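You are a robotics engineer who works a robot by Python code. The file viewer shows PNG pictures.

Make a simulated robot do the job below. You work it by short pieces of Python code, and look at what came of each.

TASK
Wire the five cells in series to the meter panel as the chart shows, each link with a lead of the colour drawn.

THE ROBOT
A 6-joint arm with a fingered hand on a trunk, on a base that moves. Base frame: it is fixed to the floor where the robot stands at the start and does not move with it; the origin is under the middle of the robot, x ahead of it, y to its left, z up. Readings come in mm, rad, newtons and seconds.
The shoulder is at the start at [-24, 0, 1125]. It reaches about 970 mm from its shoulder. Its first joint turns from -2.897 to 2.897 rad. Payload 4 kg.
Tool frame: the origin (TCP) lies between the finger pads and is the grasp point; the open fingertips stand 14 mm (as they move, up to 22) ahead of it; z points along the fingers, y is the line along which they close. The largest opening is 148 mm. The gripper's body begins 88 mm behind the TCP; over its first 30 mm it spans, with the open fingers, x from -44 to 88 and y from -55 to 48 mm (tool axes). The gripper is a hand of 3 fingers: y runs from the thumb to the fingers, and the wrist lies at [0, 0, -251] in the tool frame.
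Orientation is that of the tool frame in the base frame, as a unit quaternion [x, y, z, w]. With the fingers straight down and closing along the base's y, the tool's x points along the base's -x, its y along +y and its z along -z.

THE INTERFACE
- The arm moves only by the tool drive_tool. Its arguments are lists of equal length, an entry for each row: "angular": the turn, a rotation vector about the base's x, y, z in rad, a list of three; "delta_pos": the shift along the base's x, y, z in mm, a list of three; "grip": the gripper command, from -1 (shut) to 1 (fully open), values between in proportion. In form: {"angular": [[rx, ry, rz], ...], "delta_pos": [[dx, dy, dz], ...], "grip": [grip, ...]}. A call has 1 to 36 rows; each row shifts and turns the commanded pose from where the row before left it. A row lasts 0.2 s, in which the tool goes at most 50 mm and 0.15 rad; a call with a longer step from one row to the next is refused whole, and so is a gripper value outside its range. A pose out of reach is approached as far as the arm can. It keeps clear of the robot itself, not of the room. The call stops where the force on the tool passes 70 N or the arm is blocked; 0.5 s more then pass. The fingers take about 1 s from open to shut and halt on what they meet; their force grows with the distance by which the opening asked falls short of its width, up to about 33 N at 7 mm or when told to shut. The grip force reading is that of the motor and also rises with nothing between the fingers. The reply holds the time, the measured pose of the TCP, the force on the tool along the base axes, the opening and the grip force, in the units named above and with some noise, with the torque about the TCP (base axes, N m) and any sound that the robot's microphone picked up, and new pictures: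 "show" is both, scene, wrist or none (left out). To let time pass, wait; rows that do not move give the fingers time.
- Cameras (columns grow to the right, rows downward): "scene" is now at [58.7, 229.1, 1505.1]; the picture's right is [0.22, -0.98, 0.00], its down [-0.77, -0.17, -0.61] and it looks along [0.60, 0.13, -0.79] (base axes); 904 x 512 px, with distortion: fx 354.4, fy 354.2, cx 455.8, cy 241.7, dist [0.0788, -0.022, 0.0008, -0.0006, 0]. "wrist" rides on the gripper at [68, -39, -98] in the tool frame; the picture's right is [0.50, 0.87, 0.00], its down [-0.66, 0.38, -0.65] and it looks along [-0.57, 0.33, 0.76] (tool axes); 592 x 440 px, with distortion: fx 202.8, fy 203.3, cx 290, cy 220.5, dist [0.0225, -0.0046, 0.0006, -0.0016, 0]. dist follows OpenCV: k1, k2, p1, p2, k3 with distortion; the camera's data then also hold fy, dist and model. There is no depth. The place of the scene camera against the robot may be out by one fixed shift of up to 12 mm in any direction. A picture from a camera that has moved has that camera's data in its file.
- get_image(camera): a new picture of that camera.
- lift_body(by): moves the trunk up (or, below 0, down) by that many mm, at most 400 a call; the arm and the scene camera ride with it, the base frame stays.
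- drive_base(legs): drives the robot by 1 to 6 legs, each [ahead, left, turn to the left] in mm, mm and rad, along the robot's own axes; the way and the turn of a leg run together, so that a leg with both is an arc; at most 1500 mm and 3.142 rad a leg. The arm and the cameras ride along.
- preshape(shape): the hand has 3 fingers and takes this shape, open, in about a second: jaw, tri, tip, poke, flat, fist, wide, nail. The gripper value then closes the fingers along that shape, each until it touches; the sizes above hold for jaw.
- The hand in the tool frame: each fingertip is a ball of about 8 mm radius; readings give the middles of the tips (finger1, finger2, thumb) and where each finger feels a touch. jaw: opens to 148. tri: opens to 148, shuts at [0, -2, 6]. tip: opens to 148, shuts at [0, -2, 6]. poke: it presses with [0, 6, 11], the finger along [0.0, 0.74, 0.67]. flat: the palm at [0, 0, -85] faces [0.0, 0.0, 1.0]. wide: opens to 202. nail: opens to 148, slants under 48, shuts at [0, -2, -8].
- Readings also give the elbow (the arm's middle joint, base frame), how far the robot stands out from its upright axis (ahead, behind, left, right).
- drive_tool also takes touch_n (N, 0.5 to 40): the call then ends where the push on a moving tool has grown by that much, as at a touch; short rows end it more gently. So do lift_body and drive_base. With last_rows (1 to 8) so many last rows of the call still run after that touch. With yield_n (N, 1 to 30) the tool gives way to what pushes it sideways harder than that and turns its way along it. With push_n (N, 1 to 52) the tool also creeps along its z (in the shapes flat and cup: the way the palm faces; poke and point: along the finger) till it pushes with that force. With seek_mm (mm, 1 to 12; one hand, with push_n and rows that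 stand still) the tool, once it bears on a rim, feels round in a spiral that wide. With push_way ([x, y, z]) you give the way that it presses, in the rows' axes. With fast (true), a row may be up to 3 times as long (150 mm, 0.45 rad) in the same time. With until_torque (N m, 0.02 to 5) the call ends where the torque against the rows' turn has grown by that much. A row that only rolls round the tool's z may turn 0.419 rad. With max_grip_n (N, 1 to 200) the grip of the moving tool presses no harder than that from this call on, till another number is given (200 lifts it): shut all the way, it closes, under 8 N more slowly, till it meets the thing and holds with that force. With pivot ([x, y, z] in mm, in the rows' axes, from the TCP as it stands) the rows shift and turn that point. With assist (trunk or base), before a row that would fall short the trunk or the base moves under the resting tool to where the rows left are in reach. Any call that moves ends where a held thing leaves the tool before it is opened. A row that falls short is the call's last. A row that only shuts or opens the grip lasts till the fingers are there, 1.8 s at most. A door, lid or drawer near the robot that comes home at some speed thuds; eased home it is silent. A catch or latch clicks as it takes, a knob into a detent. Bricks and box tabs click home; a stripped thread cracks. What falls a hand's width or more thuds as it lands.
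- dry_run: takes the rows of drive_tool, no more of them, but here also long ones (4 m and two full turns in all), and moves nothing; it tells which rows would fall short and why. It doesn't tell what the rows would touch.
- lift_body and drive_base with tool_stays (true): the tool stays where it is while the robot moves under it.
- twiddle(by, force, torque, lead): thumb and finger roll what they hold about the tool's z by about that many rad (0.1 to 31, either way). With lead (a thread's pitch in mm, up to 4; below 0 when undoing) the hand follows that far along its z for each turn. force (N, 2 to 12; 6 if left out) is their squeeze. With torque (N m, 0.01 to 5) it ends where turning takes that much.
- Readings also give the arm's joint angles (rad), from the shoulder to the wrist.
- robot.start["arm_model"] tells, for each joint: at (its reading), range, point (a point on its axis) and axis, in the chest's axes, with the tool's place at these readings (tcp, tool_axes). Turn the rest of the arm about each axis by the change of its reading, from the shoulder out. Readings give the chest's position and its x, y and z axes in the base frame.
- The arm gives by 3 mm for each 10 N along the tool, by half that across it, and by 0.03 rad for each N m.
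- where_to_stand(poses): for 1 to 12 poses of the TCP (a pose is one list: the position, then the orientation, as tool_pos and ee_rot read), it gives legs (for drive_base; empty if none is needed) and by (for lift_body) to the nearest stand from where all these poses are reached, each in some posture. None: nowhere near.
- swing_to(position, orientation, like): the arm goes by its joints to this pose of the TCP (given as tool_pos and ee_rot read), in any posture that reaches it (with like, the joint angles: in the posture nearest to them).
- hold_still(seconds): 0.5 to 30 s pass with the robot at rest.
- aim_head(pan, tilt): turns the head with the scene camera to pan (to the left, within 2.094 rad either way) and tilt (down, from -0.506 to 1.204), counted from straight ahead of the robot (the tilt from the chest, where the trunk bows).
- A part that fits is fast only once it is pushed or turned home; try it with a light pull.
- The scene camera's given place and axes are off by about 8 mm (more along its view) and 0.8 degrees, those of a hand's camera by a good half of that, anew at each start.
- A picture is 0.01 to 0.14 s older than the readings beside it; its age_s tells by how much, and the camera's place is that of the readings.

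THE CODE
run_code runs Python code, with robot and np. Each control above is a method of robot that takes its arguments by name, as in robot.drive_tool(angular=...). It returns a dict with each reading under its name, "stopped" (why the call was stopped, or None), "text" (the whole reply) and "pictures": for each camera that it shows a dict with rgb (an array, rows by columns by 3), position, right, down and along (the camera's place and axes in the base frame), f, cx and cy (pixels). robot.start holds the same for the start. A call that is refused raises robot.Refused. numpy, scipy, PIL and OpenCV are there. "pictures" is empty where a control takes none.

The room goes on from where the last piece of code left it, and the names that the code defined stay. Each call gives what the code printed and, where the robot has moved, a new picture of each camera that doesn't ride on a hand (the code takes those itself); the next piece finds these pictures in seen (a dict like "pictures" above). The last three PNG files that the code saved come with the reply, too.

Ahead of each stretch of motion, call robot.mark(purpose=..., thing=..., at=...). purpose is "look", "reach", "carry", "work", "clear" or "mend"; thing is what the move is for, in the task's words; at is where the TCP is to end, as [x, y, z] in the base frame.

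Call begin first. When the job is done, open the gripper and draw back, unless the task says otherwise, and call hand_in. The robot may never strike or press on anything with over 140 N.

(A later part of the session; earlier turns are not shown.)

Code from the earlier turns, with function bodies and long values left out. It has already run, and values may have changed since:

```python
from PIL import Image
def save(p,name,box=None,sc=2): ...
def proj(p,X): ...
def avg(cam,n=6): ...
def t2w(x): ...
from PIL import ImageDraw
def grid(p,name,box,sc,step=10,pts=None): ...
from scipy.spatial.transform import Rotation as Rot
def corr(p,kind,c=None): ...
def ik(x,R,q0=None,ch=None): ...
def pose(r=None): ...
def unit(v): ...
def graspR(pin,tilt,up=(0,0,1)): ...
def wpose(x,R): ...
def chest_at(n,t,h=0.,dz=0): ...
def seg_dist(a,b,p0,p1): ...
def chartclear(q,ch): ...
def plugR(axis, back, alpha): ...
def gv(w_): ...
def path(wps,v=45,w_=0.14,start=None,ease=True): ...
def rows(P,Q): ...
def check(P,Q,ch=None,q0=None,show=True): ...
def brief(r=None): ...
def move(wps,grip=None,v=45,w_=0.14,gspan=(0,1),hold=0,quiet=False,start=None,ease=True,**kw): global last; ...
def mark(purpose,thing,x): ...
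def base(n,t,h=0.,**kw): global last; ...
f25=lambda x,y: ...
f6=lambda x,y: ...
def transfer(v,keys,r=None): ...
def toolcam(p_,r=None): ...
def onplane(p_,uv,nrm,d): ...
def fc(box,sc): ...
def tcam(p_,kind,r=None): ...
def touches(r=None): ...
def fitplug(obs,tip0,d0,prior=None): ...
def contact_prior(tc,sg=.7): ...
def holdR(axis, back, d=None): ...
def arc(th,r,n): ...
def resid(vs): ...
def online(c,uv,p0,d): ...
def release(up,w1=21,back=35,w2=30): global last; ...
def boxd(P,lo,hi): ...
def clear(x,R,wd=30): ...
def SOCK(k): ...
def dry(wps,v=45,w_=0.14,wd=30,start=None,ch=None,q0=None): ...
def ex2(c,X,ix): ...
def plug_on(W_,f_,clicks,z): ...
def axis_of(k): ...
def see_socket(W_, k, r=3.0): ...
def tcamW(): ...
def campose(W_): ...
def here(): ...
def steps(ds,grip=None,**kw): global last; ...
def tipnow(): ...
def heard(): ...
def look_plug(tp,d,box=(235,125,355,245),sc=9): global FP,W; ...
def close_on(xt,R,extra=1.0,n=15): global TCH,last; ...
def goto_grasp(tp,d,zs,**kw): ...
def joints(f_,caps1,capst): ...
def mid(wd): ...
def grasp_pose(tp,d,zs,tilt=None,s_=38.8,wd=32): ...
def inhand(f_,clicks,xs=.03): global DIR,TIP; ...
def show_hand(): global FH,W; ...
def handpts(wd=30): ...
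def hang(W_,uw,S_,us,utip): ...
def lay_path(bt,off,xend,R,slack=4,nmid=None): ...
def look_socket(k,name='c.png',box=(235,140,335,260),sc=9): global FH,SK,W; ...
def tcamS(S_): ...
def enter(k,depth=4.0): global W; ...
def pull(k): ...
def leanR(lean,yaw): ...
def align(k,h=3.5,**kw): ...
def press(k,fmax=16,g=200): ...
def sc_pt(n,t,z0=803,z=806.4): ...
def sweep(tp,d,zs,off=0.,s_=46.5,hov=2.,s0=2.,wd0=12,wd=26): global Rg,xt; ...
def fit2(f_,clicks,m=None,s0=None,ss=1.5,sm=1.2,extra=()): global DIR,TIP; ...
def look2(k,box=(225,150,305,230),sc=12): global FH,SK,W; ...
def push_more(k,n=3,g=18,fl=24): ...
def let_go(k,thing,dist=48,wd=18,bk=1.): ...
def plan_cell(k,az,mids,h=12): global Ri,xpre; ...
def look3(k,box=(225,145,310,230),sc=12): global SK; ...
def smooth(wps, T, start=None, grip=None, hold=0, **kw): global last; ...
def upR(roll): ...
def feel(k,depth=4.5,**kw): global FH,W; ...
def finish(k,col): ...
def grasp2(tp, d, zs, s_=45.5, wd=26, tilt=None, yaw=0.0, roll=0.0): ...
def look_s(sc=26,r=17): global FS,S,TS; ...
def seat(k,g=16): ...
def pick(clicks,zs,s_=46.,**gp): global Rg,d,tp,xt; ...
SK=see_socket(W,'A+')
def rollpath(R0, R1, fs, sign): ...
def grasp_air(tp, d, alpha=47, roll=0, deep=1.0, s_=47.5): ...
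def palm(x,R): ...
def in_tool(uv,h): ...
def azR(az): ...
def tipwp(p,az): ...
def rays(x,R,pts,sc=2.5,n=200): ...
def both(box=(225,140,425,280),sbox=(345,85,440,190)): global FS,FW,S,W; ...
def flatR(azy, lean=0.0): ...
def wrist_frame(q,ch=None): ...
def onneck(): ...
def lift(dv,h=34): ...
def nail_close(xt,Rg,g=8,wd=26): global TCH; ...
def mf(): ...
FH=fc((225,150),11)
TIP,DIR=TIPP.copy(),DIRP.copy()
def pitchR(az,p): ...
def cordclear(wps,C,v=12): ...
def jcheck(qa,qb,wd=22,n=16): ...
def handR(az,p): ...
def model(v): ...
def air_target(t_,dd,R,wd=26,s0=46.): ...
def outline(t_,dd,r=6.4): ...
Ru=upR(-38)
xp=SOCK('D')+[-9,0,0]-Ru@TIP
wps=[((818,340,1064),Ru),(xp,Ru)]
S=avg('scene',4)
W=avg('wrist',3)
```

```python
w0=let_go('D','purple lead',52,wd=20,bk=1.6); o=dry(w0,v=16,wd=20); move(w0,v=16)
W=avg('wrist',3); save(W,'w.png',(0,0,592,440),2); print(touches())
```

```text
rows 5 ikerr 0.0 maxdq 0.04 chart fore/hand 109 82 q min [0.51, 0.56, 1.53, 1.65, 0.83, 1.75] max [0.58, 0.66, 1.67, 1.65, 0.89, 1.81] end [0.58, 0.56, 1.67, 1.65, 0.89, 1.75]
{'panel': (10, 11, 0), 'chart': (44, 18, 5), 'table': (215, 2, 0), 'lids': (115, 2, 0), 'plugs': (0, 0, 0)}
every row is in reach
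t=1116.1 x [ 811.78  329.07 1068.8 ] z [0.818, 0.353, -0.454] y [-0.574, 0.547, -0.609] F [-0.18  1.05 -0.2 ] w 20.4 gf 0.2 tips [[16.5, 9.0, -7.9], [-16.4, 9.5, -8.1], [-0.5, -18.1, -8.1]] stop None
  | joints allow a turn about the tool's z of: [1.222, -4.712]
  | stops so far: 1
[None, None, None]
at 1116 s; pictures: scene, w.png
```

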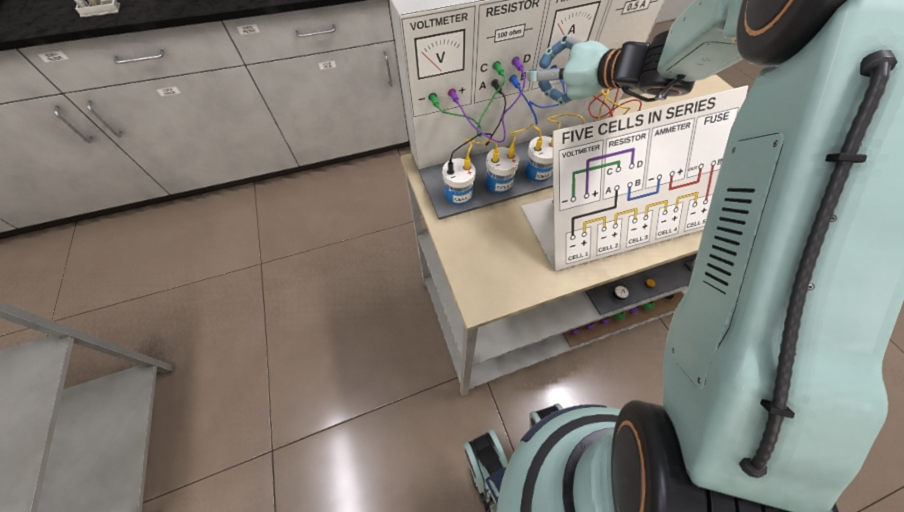

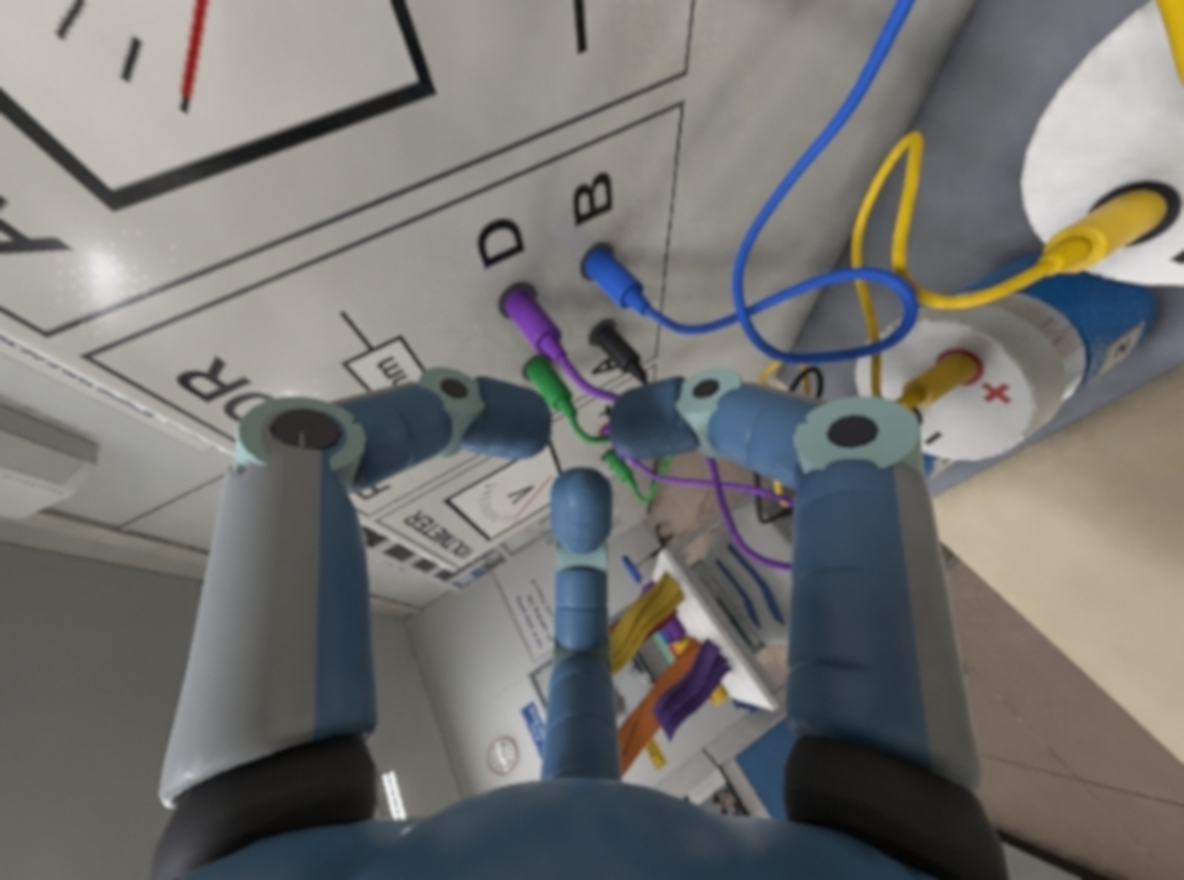

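```python
x,R=pose(); TW=tcamW()
keys=['V-','V+','C','D','A','B','A-','A+','OUT','IN']+[f'{i}{s}' for i in range(1,6) for s in '-+']
def view(xf,Rf):
    return {k:tuple(np.round(proj(TW,np.array([Rf.T@(SOCK(k)-xf)]))[0]).astype(int).tolist()) for k in keys}
for xf,yaw,pt in [((725,240,1200),-15,15),((735,215,1185),-20,15),((720,260,1210),-25,20)]:
    Rf=Rot.from_rotvec([0,0,np.radians(yaw)]).as_matrix()@Rot.from_rotvec([0,np.radians(pt),0]).as_matrix()@R
    print(view(np.array(xf,float),Rf))
    o=dry([(x+[-30,-15,35],R),(xf,Rf)],v=35,wd=100)
```

```text
{'V-': (330, 212), 'V+': (328, 200), 'C': (307, 176), 'D': (301, 156), 'A': (321, 163), 'B': (317, 142), 'A-': (303, 75), 'A+': (295, 32), 'OUT': (262, -130), 'IN': (239, -238), '1-': (404, 200), '1+': (406, 187), '2-': (412, 159), '2+': (416, 139), '3-': (426, 94), '3+': (433, 60), '4-': (450, -23), '4+': (463, -91), '5-': (481, -237), '5+': (408, -118)}
rows 7 ikerr 0.0 maxdq 0.19 chart fore/hand 135 80 q min [0.58, 0.28, 1.59, 1.06, 0.87, 1.75] max [0.76, 0.56, 1.74, 1.65, 0.93, 2.56] end [0.76, 0.28, 1.59, 1.06, 0.9, 2.56]
{'panel': (37, 11, 0), 'chart': (32, 2, 3), 'table': (199, 1, 0), 'lids': (99, 1, 0), 'plugs': (59, 10, 0)}
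every row is in reach
{'V-': (341, 233), 'V+': (338, 221), 'C': (315, 201), 'D': (309, 182), 'A': (329, 187), 'B': (324, 169), 'A-': (309, 111), 'A+': (300, 75), 'OUT': (267, -49), 'IN': (244, -135), '1-': (416, 219), '1+': (417, 207), '2-': (421, 180), '2+': (424, 162), '3-': (430, 121), '3+': (434, 91), '4-': (445, 19), '4+': (453, -38), '5-': (468, -177), '5+': (463, -252)}
rows 7 ikerr 0.0 maxdq 0.19 chart fore/hand 135 80 q min [0.58, 0.32, 1.58, 1.08, 0.82, 1.75] max [0.76, 0.56, 1.74, 1.65, 0.93, 2.59] end [0.76, 0.32, 1.58, 1.08, 0.82, 2.59]
{'panel': (37, 11, 0), 'chart': (31, 2, 3), 'table': (199, 1, 0), 'lids': (99, 1, 0), 'plugs': (59, 10, 0)}
every row is in reach
{'V-': (341, 216), 'V+': (337, 203), 'C': (310, 179), 'D': (301, 158), 'A': (322, 165), 'B': (315, 144), 'A-': (291, 81), 'A+': (277, 43), 'OUT': (229, -85), 'IN': (198, -167), '1-': (416, 192), '1+': (416, 177), '2-': (416, 146), '2+': (415, 124), '3-': (415, 77), '3+': (414, 43), '4-': (413, -36), '4+': (411, -97), '5-': (402, -231), '5+': (381, -273)}
rows 7 ikerr 0.0 maxdq 0.30 chart fore/hand 135 80 q min [0.58, 0.19, 1.65, 0.9, 0.76, 1.75] max [0.69, 0.56, 1.76, 1.65, 0.93, 2.89] end [0.69, 0.19, 1.65, 0.9, 0.77, 2.89]
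{'panel': (37, 11, 0), 'chart': (29, 2, 3), 'table': (199, 1, 0), 'lids': (99, 1, 0), 'plugs': (59, 10, 0)}
every row is in reach
at 1116 s; pictures: scene
```

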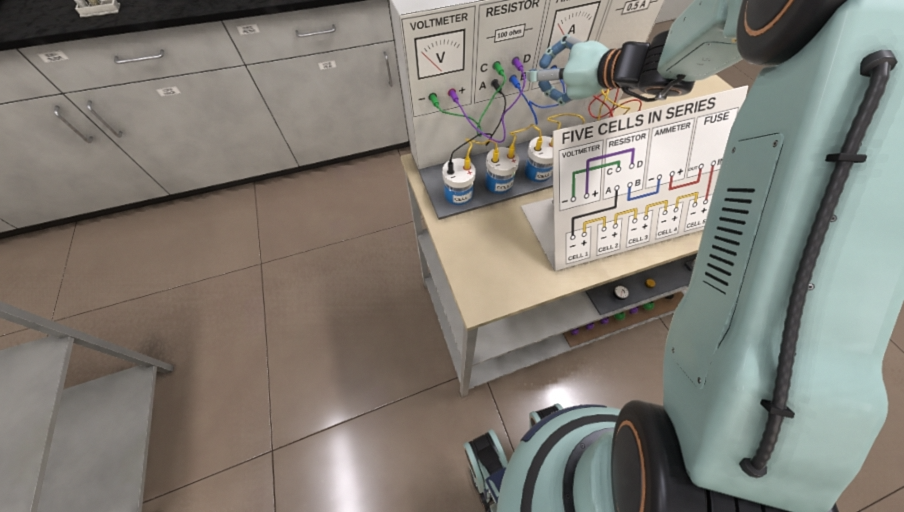

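```python
for xf,yaw,pt,ro in [((725,250,1200),-15,10,-90),((725,250,1200),-20,15,-110),((720,270,1210),-25,15,-100),((730,230,1190),-15,15,-100)]:
    Rf=Rot.from_rotvec([0,0,np.radians(yaw)]).as_matrix()@Rot.from_rotvec([0,np.radians(pt),0]).as_matrix()@R@Rot.from_rotvec([0,0,np.radians(ro)]).as_matrix()
    v_=view(np.array(xf,float),Rf); print({k:v_[k] for k in ('V-','B','A-','A+','OUT','IN','1-','3-','3+','4-','4+','5-','5+')})
    Rs=rollpath(R,Rf,[.12],0)
    o=dry([(x+[-26,-12,48],Rs[0]),(xf,Rf)],v=35,wd=100)
```

```text
{'V-': (182, 170), 'B': (268, 152), 'A-': (326, 140), 'A+': (355, 135), 'OUT': (430, 118), 'IN': (468, 110), '1-': (216, 234), '3-': (304, 226), '3+': (323, 224), '4-': (358, 221), '4+': (381, 219), '5-': (423, 215), '5+': (449, 213)}
roll -79 tilt 14
rows 12 ikerr 0.0 maxdq 0.13 chart fore/hand 135 80 q min [0.58, 0.25, 1.68, 1.22, 0.85, 0.81] max [0.76, 0.56, 1.72, 1.65, 0.9, 1.75] end [0.76, 0.25, 1.69, 1.22, 0.85, 0.81]
{'panel': (37, 11, 0), 'chart': (43, 18, 0), 'table': (199, 1, 0), 'lids': (99, 1, 0), 'plugs': (59, 10, 0)}
every row is in reach
{'V-': (141, 129), 'B': (250, 134), 'A-': (311, 137), 'A+': (339, 138), 'OUT': (404, 141), 'IN': (434, 142), '1-': (173, 209), '3-': (272, 216), '3+': (291, 217), '4-': (324, 220), '4+': (344, 221), '5-': (379, 224), '5+': (399, 225)}
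roll -93 tilt 19
rows 14 ikerr 0.0 maxdq 0.12 chart fore/hand 135 80 q min [0.58, 0.23, 1.66, 1.07, 0.79, 0.69] max [0.73, 0.56, 1.71, 1.65, 0.89, 1.75] end [0.73, 0.23, 1.67, 1.07, 0.79, 0.69]
{'panel': (37, 11, 0), 'chart': (43, 18, 0), 'table': (199, 1, 0), 'lids': (99, 1, 0), 'plugs': (59, 10, 0)}
every row is in reach
{'V-': (165, 165), 'B': (260, 145), 'A-': (318, 132), 'A+': (345, 126), 'OUT': (413, 111), 'IN': (446, 103), '1-': (204, 231), '3-': (296, 217), '3+': (314, 214), '4-': (348, 209), '4+': (368, 206), '5-': (405, 201), '5+': (428, 197)}
roll -81 tilt 22
rows 12 ikerr 0.0 maxdq 0.11 chart fore/hand 135 80 q min [0.58, 0.15, 1.68, 1.05, 0.68, 0.97] max [0.69, 0.56, 1.75, 1.65, 0.89, 1.75] end [0.67, 0.15, 1.75, 1.05, 0.68, 0.97]
{'panel': (37, 11, 0), 'chart': (43, 18, 0), 'table': (199, 1, 0), 'lids': (99, 1, 0), 'plugs': (59, 10, 0)}
every row is in reach
{'V-': (151, 141), 'B': (249, 136), 'A-': (310, 133), 'A+': (339, 131), 'OUT': (413, 127), 'IN': (449, 124), '1-': (187, 214), '3-': (280, 216), '3+': (299, 217), '4-': (333, 218), '4+': (354, 218), '5-': (393, 219), '5+': (417, 220)}
roll -86 tilt 16
rows 13 ikerr 0.0 maxdq 0.12 chart fore/hand 135 80 q min [0.58, 0.31, 1.57, 1.07, 0.89, 0.79] max [0.77, 0.56, 1.71, 1.65, 0.93, 1.75] end [0.77, 0.32, 1.57, 1.07, 0.9, 0.79]
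{'panel': (37, 11, 0), 'chart': (43, 18, 0), 'table': (199, 1, 0), 'lids': (99, 1, 0), 'plugs': (59, 10, 0)}
every row is in reach
at 1116 s; pictures: scene
```

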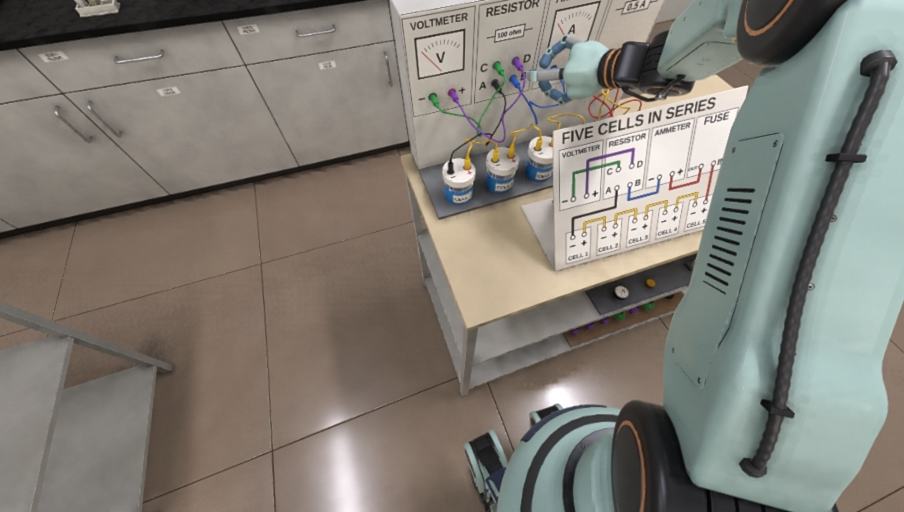

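```python
xf=np.array([722,245,1195.]); Rf=Rot.from_rotvec([0,0,np.radians(-20)]).as_matrix()@Rot.from_rotvec([0,np.radians(15),0]).as_matrix()@R@Rot.from_rotvec([0,0,np.radians(-110)]).as_matrix()
Rs=rollpath(R,Rf,[.1],0); wps=[(x+[-28,-12,50],Rs[0]),(xf,Rf)]
o=dry(wps,v=35,wd=148); print([clear(a,b,148)['chart'] for a,b in zip(*(lambda P,Q:(P,Q.as_matrix()))(*path(wps,35,.14)))])
mark('clear','purple lead',xf)
move(wps,v=32,w_=.13,grip=1.,gspan=(.4,1),hold=2)
W=avg('wrist',8); save(W,'w.png',(100,70,500,290),4)
S=avg('scene',6); save(S,'s.png',(385,0,785,280),3)
```

```text
roll -93 tilt 19
rows 14 ikerr 0.0 maxdq 0.12 chart fore/hand 135 80 q min [0.58, 0.24, 1.66, 1.08, 0.79, 0.67] max [0.74, 0.56, 1.72, 1.65, 0.9, 1.75] end [0.74, 0.24, 1.67, 1.08, 0.79, 0.67]
{'panel': (24, 11, 0), 'chart': (43, 18, 0), 'table': (178, 1, 0), 'lids': (78, 1, 0), 'plugs': (42, 1, 0)}
every row is in reach
[(43, 18), (44, 4), (55, 4), (50, 2), (54, 2), (64, 2), (71, 6), (66, 6), (63, 6), (61, 6), (59, 6), (58, 6), (57, 6), (56, 6), (56, 6)]
t=1119.8 x [ 721.84  245.24 1195.8 ] z [0.756, 0.106, -0.646] y [-0.251, -0.865, -0.435] F [ 0.17 -0.69 -0.2 ] w 147.0 gf 0.0 tips [[70.8, 40.4, 5.9], [-71.6, 41.4, 6.0], [0.6, -81.7, 6.2]] stop None
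  | mean force: [-0.35, -0.02, -0.25]
  | joints allow a turn about the tool's z of: [2.269, -3.665]
  | stops so far: 1
at 1120 s; pictures: scene, w.png, s.png
```

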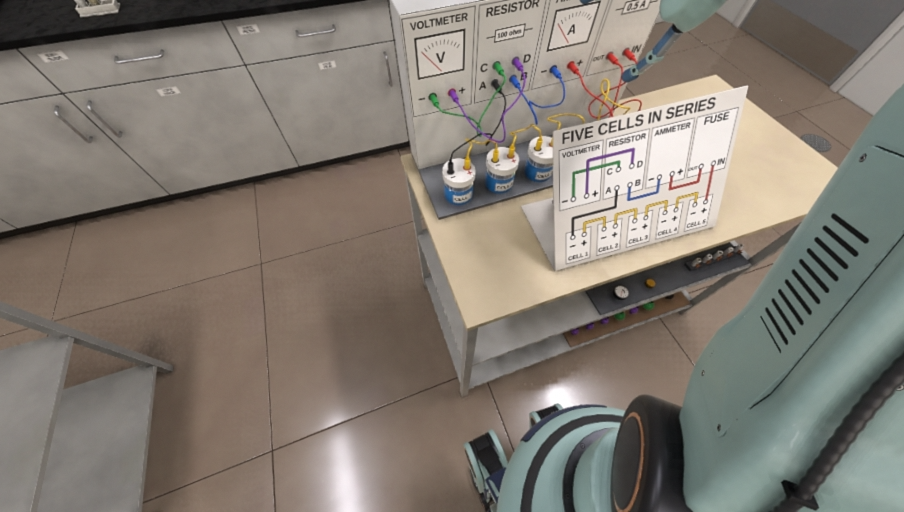

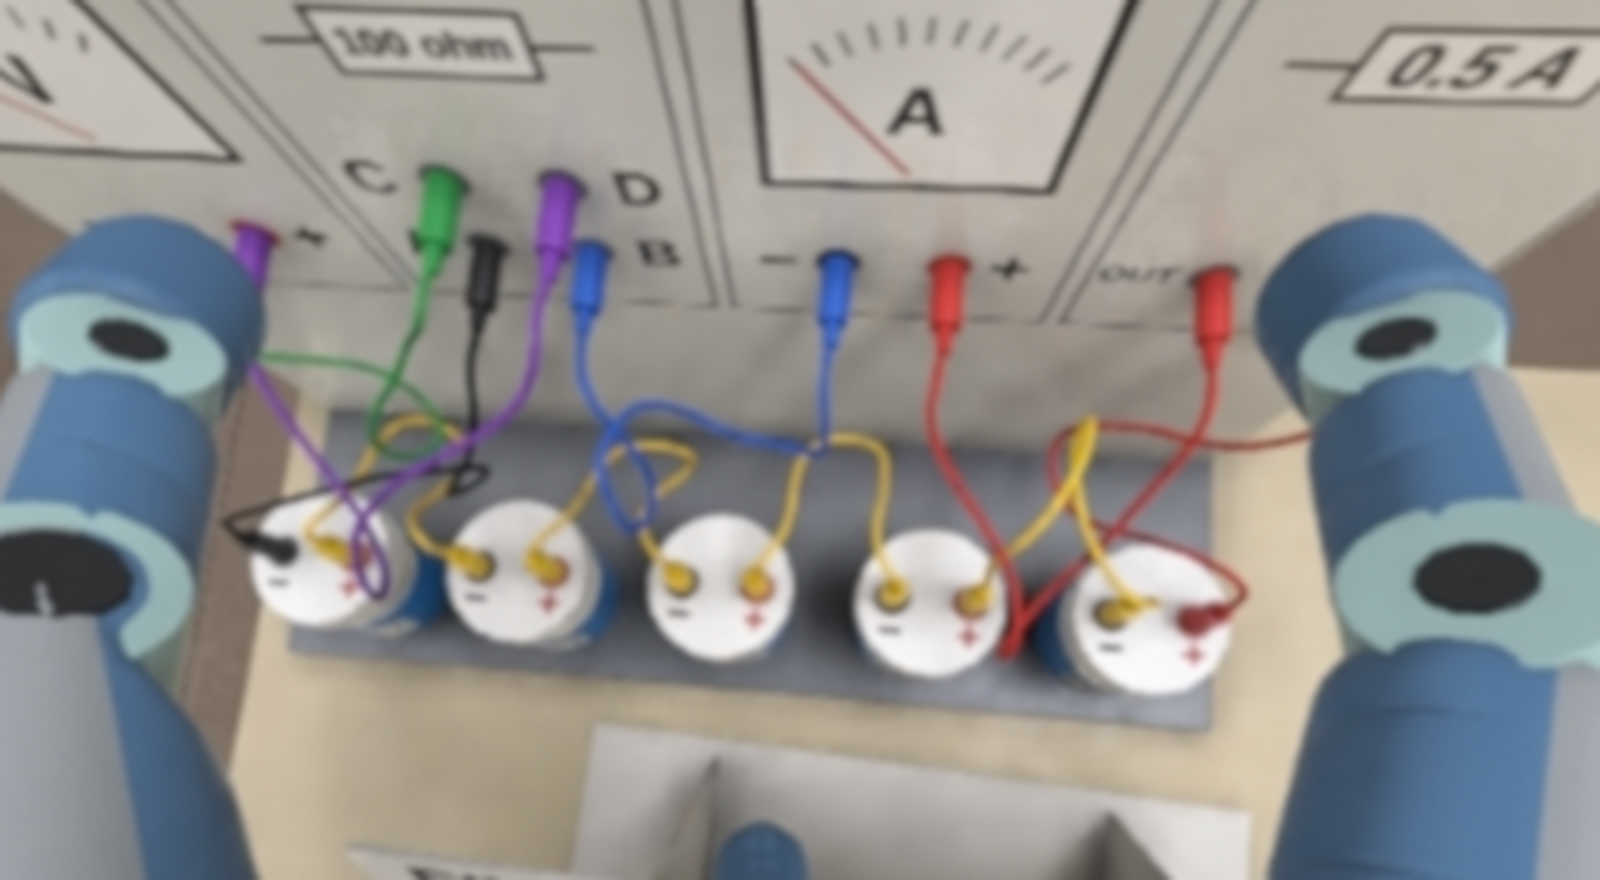

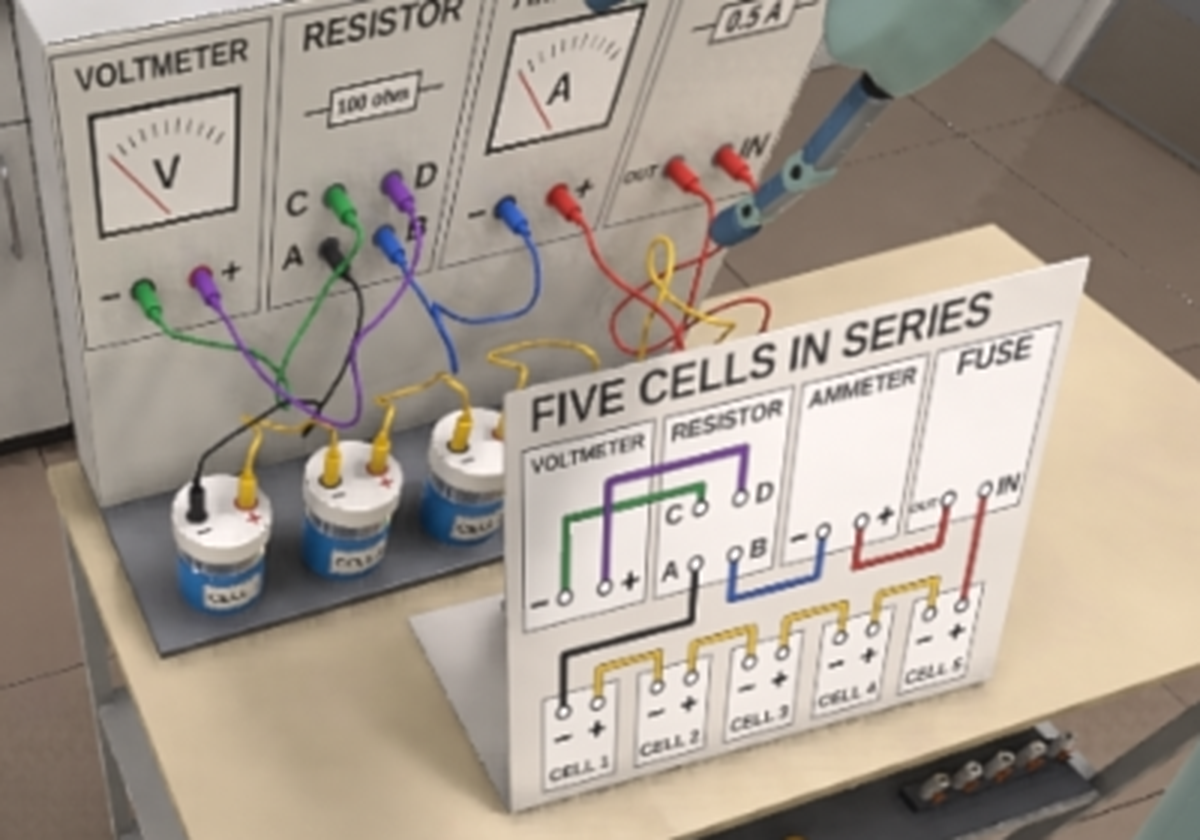

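```python
cs=corr(S,'s'); cw=corr(W,'w')
def tile(P_,c,k,h=11,sc=9):
    s0=SOCK(k); ax=axis_of(k); uv=proj(c,t2w(np.array([s0,s0+ax*26.5,s0+ax*36.5]))); m=np.round(uv[:2].mean(0)+(uv[2]-uv[1])*.3).astype(int); box=(m[0]-h,m[1]-h,m[0]+h,m[1]+h)
    im=Image.fromarray(P_['rgb'].astype(np.uint8)).crop(box).resize((2*h*sc,2*h*sc),Image.BICUBIC); dr=ImageDraw.Draw(im)
    for a in (uv+.5-box[:2])*sc: dr.line([a[0]-4,a[1],a[0]+4,a[1]],fill=(0,255,255)); dr.line([a[0],a[1]-4,a[0],a[1]+4],fill=(0,255,255))
    dr.text((3,3),k,fill=(255,0,0)); return np.array(im)
r1=np.hstack([tile(S,cs,k,14,9) for k in ('V-','V+','C','D','A')]); r2=np.hstack([tile(S,cs,k,14,9) for k in ('B','A-','A+','OUT','IN')]); r3=np.hstack([tile(S,cs,k,14,9) for k in ('1-','1+','2-','2+','3-')])
Image.fromarray(np.vstack([r1,r2,r3])).save('s.png')
r1=np.hstack([tile(W,cw,k,18,7) for k in ('1-','1+','2-','2+','3-')]); r2=np.hstack([tile(W,cw,k,18,7) for k in ('3+','4-','4+','5-','5+')]); r3=np.hstack([tile(W,cw,k,18,7) for k in ('D','B','A-','A+','OUT')])
Image.fromarray(np.vstack([r1,r2,r3])).save('w.png')
```

```text
at 1120 s; pictures: s.png, w.png
```

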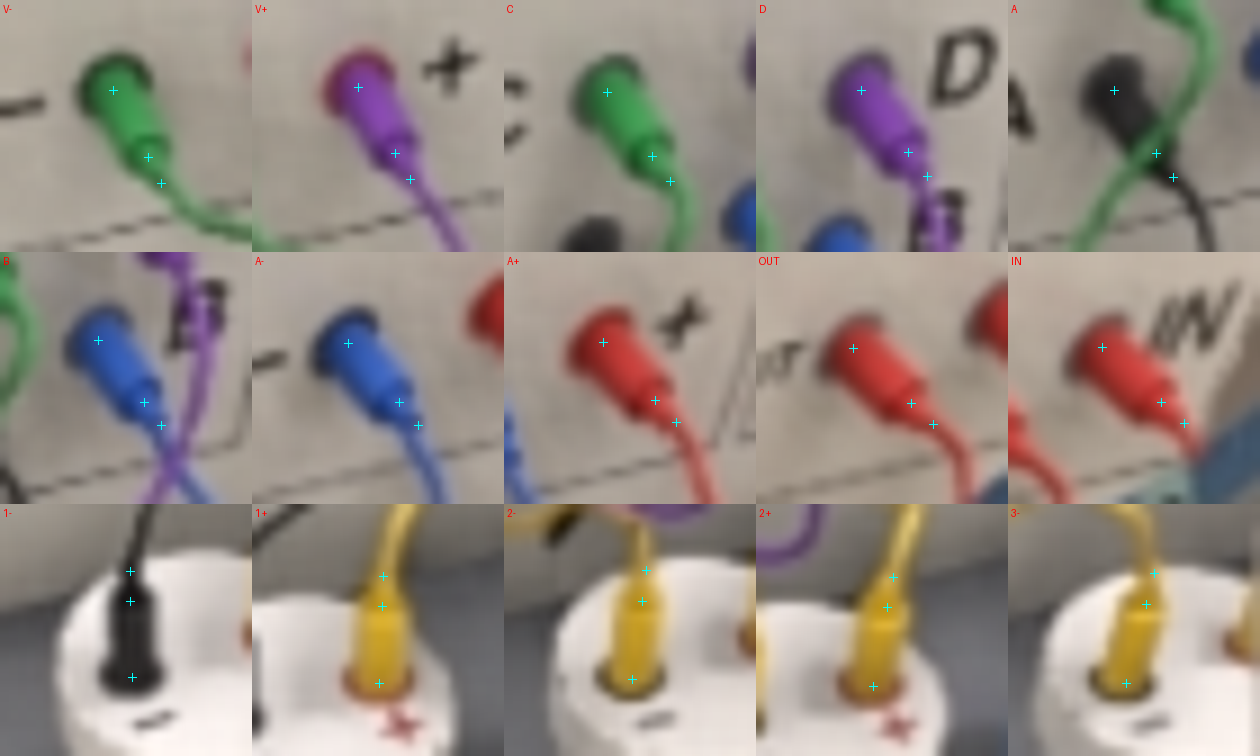

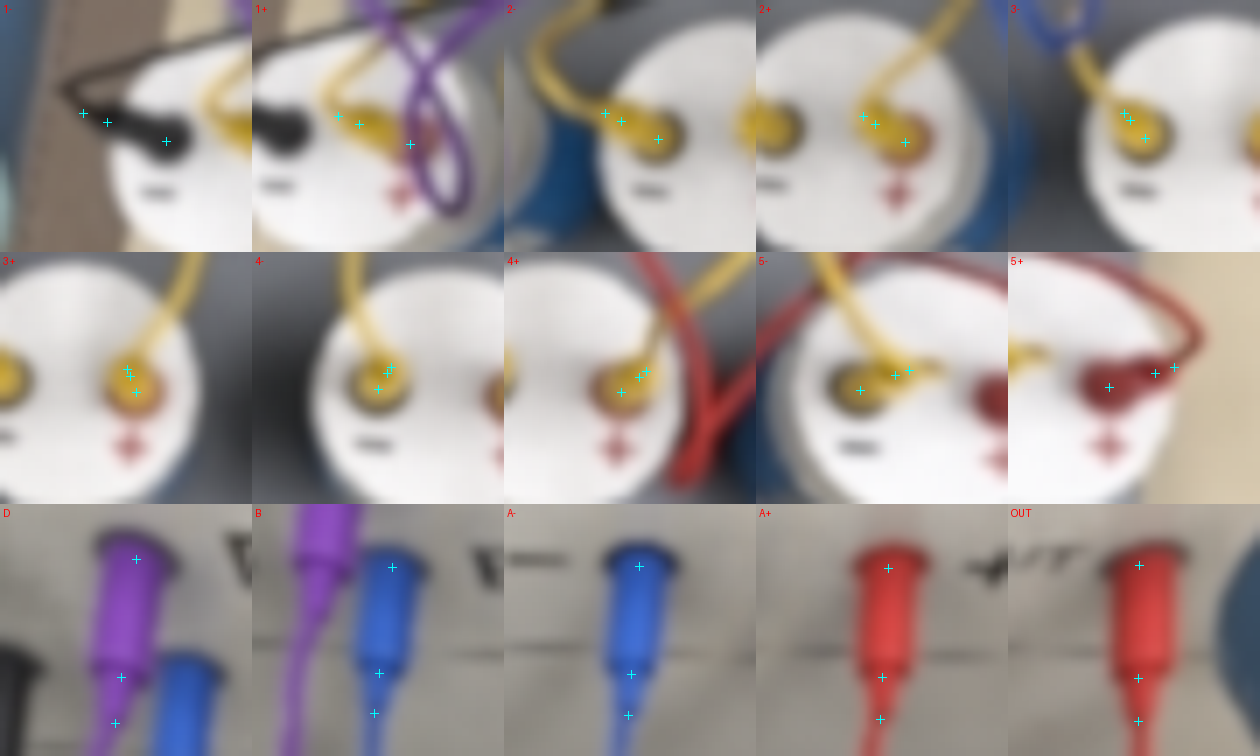

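Request:
hand_in()

```text
Handed in.
```

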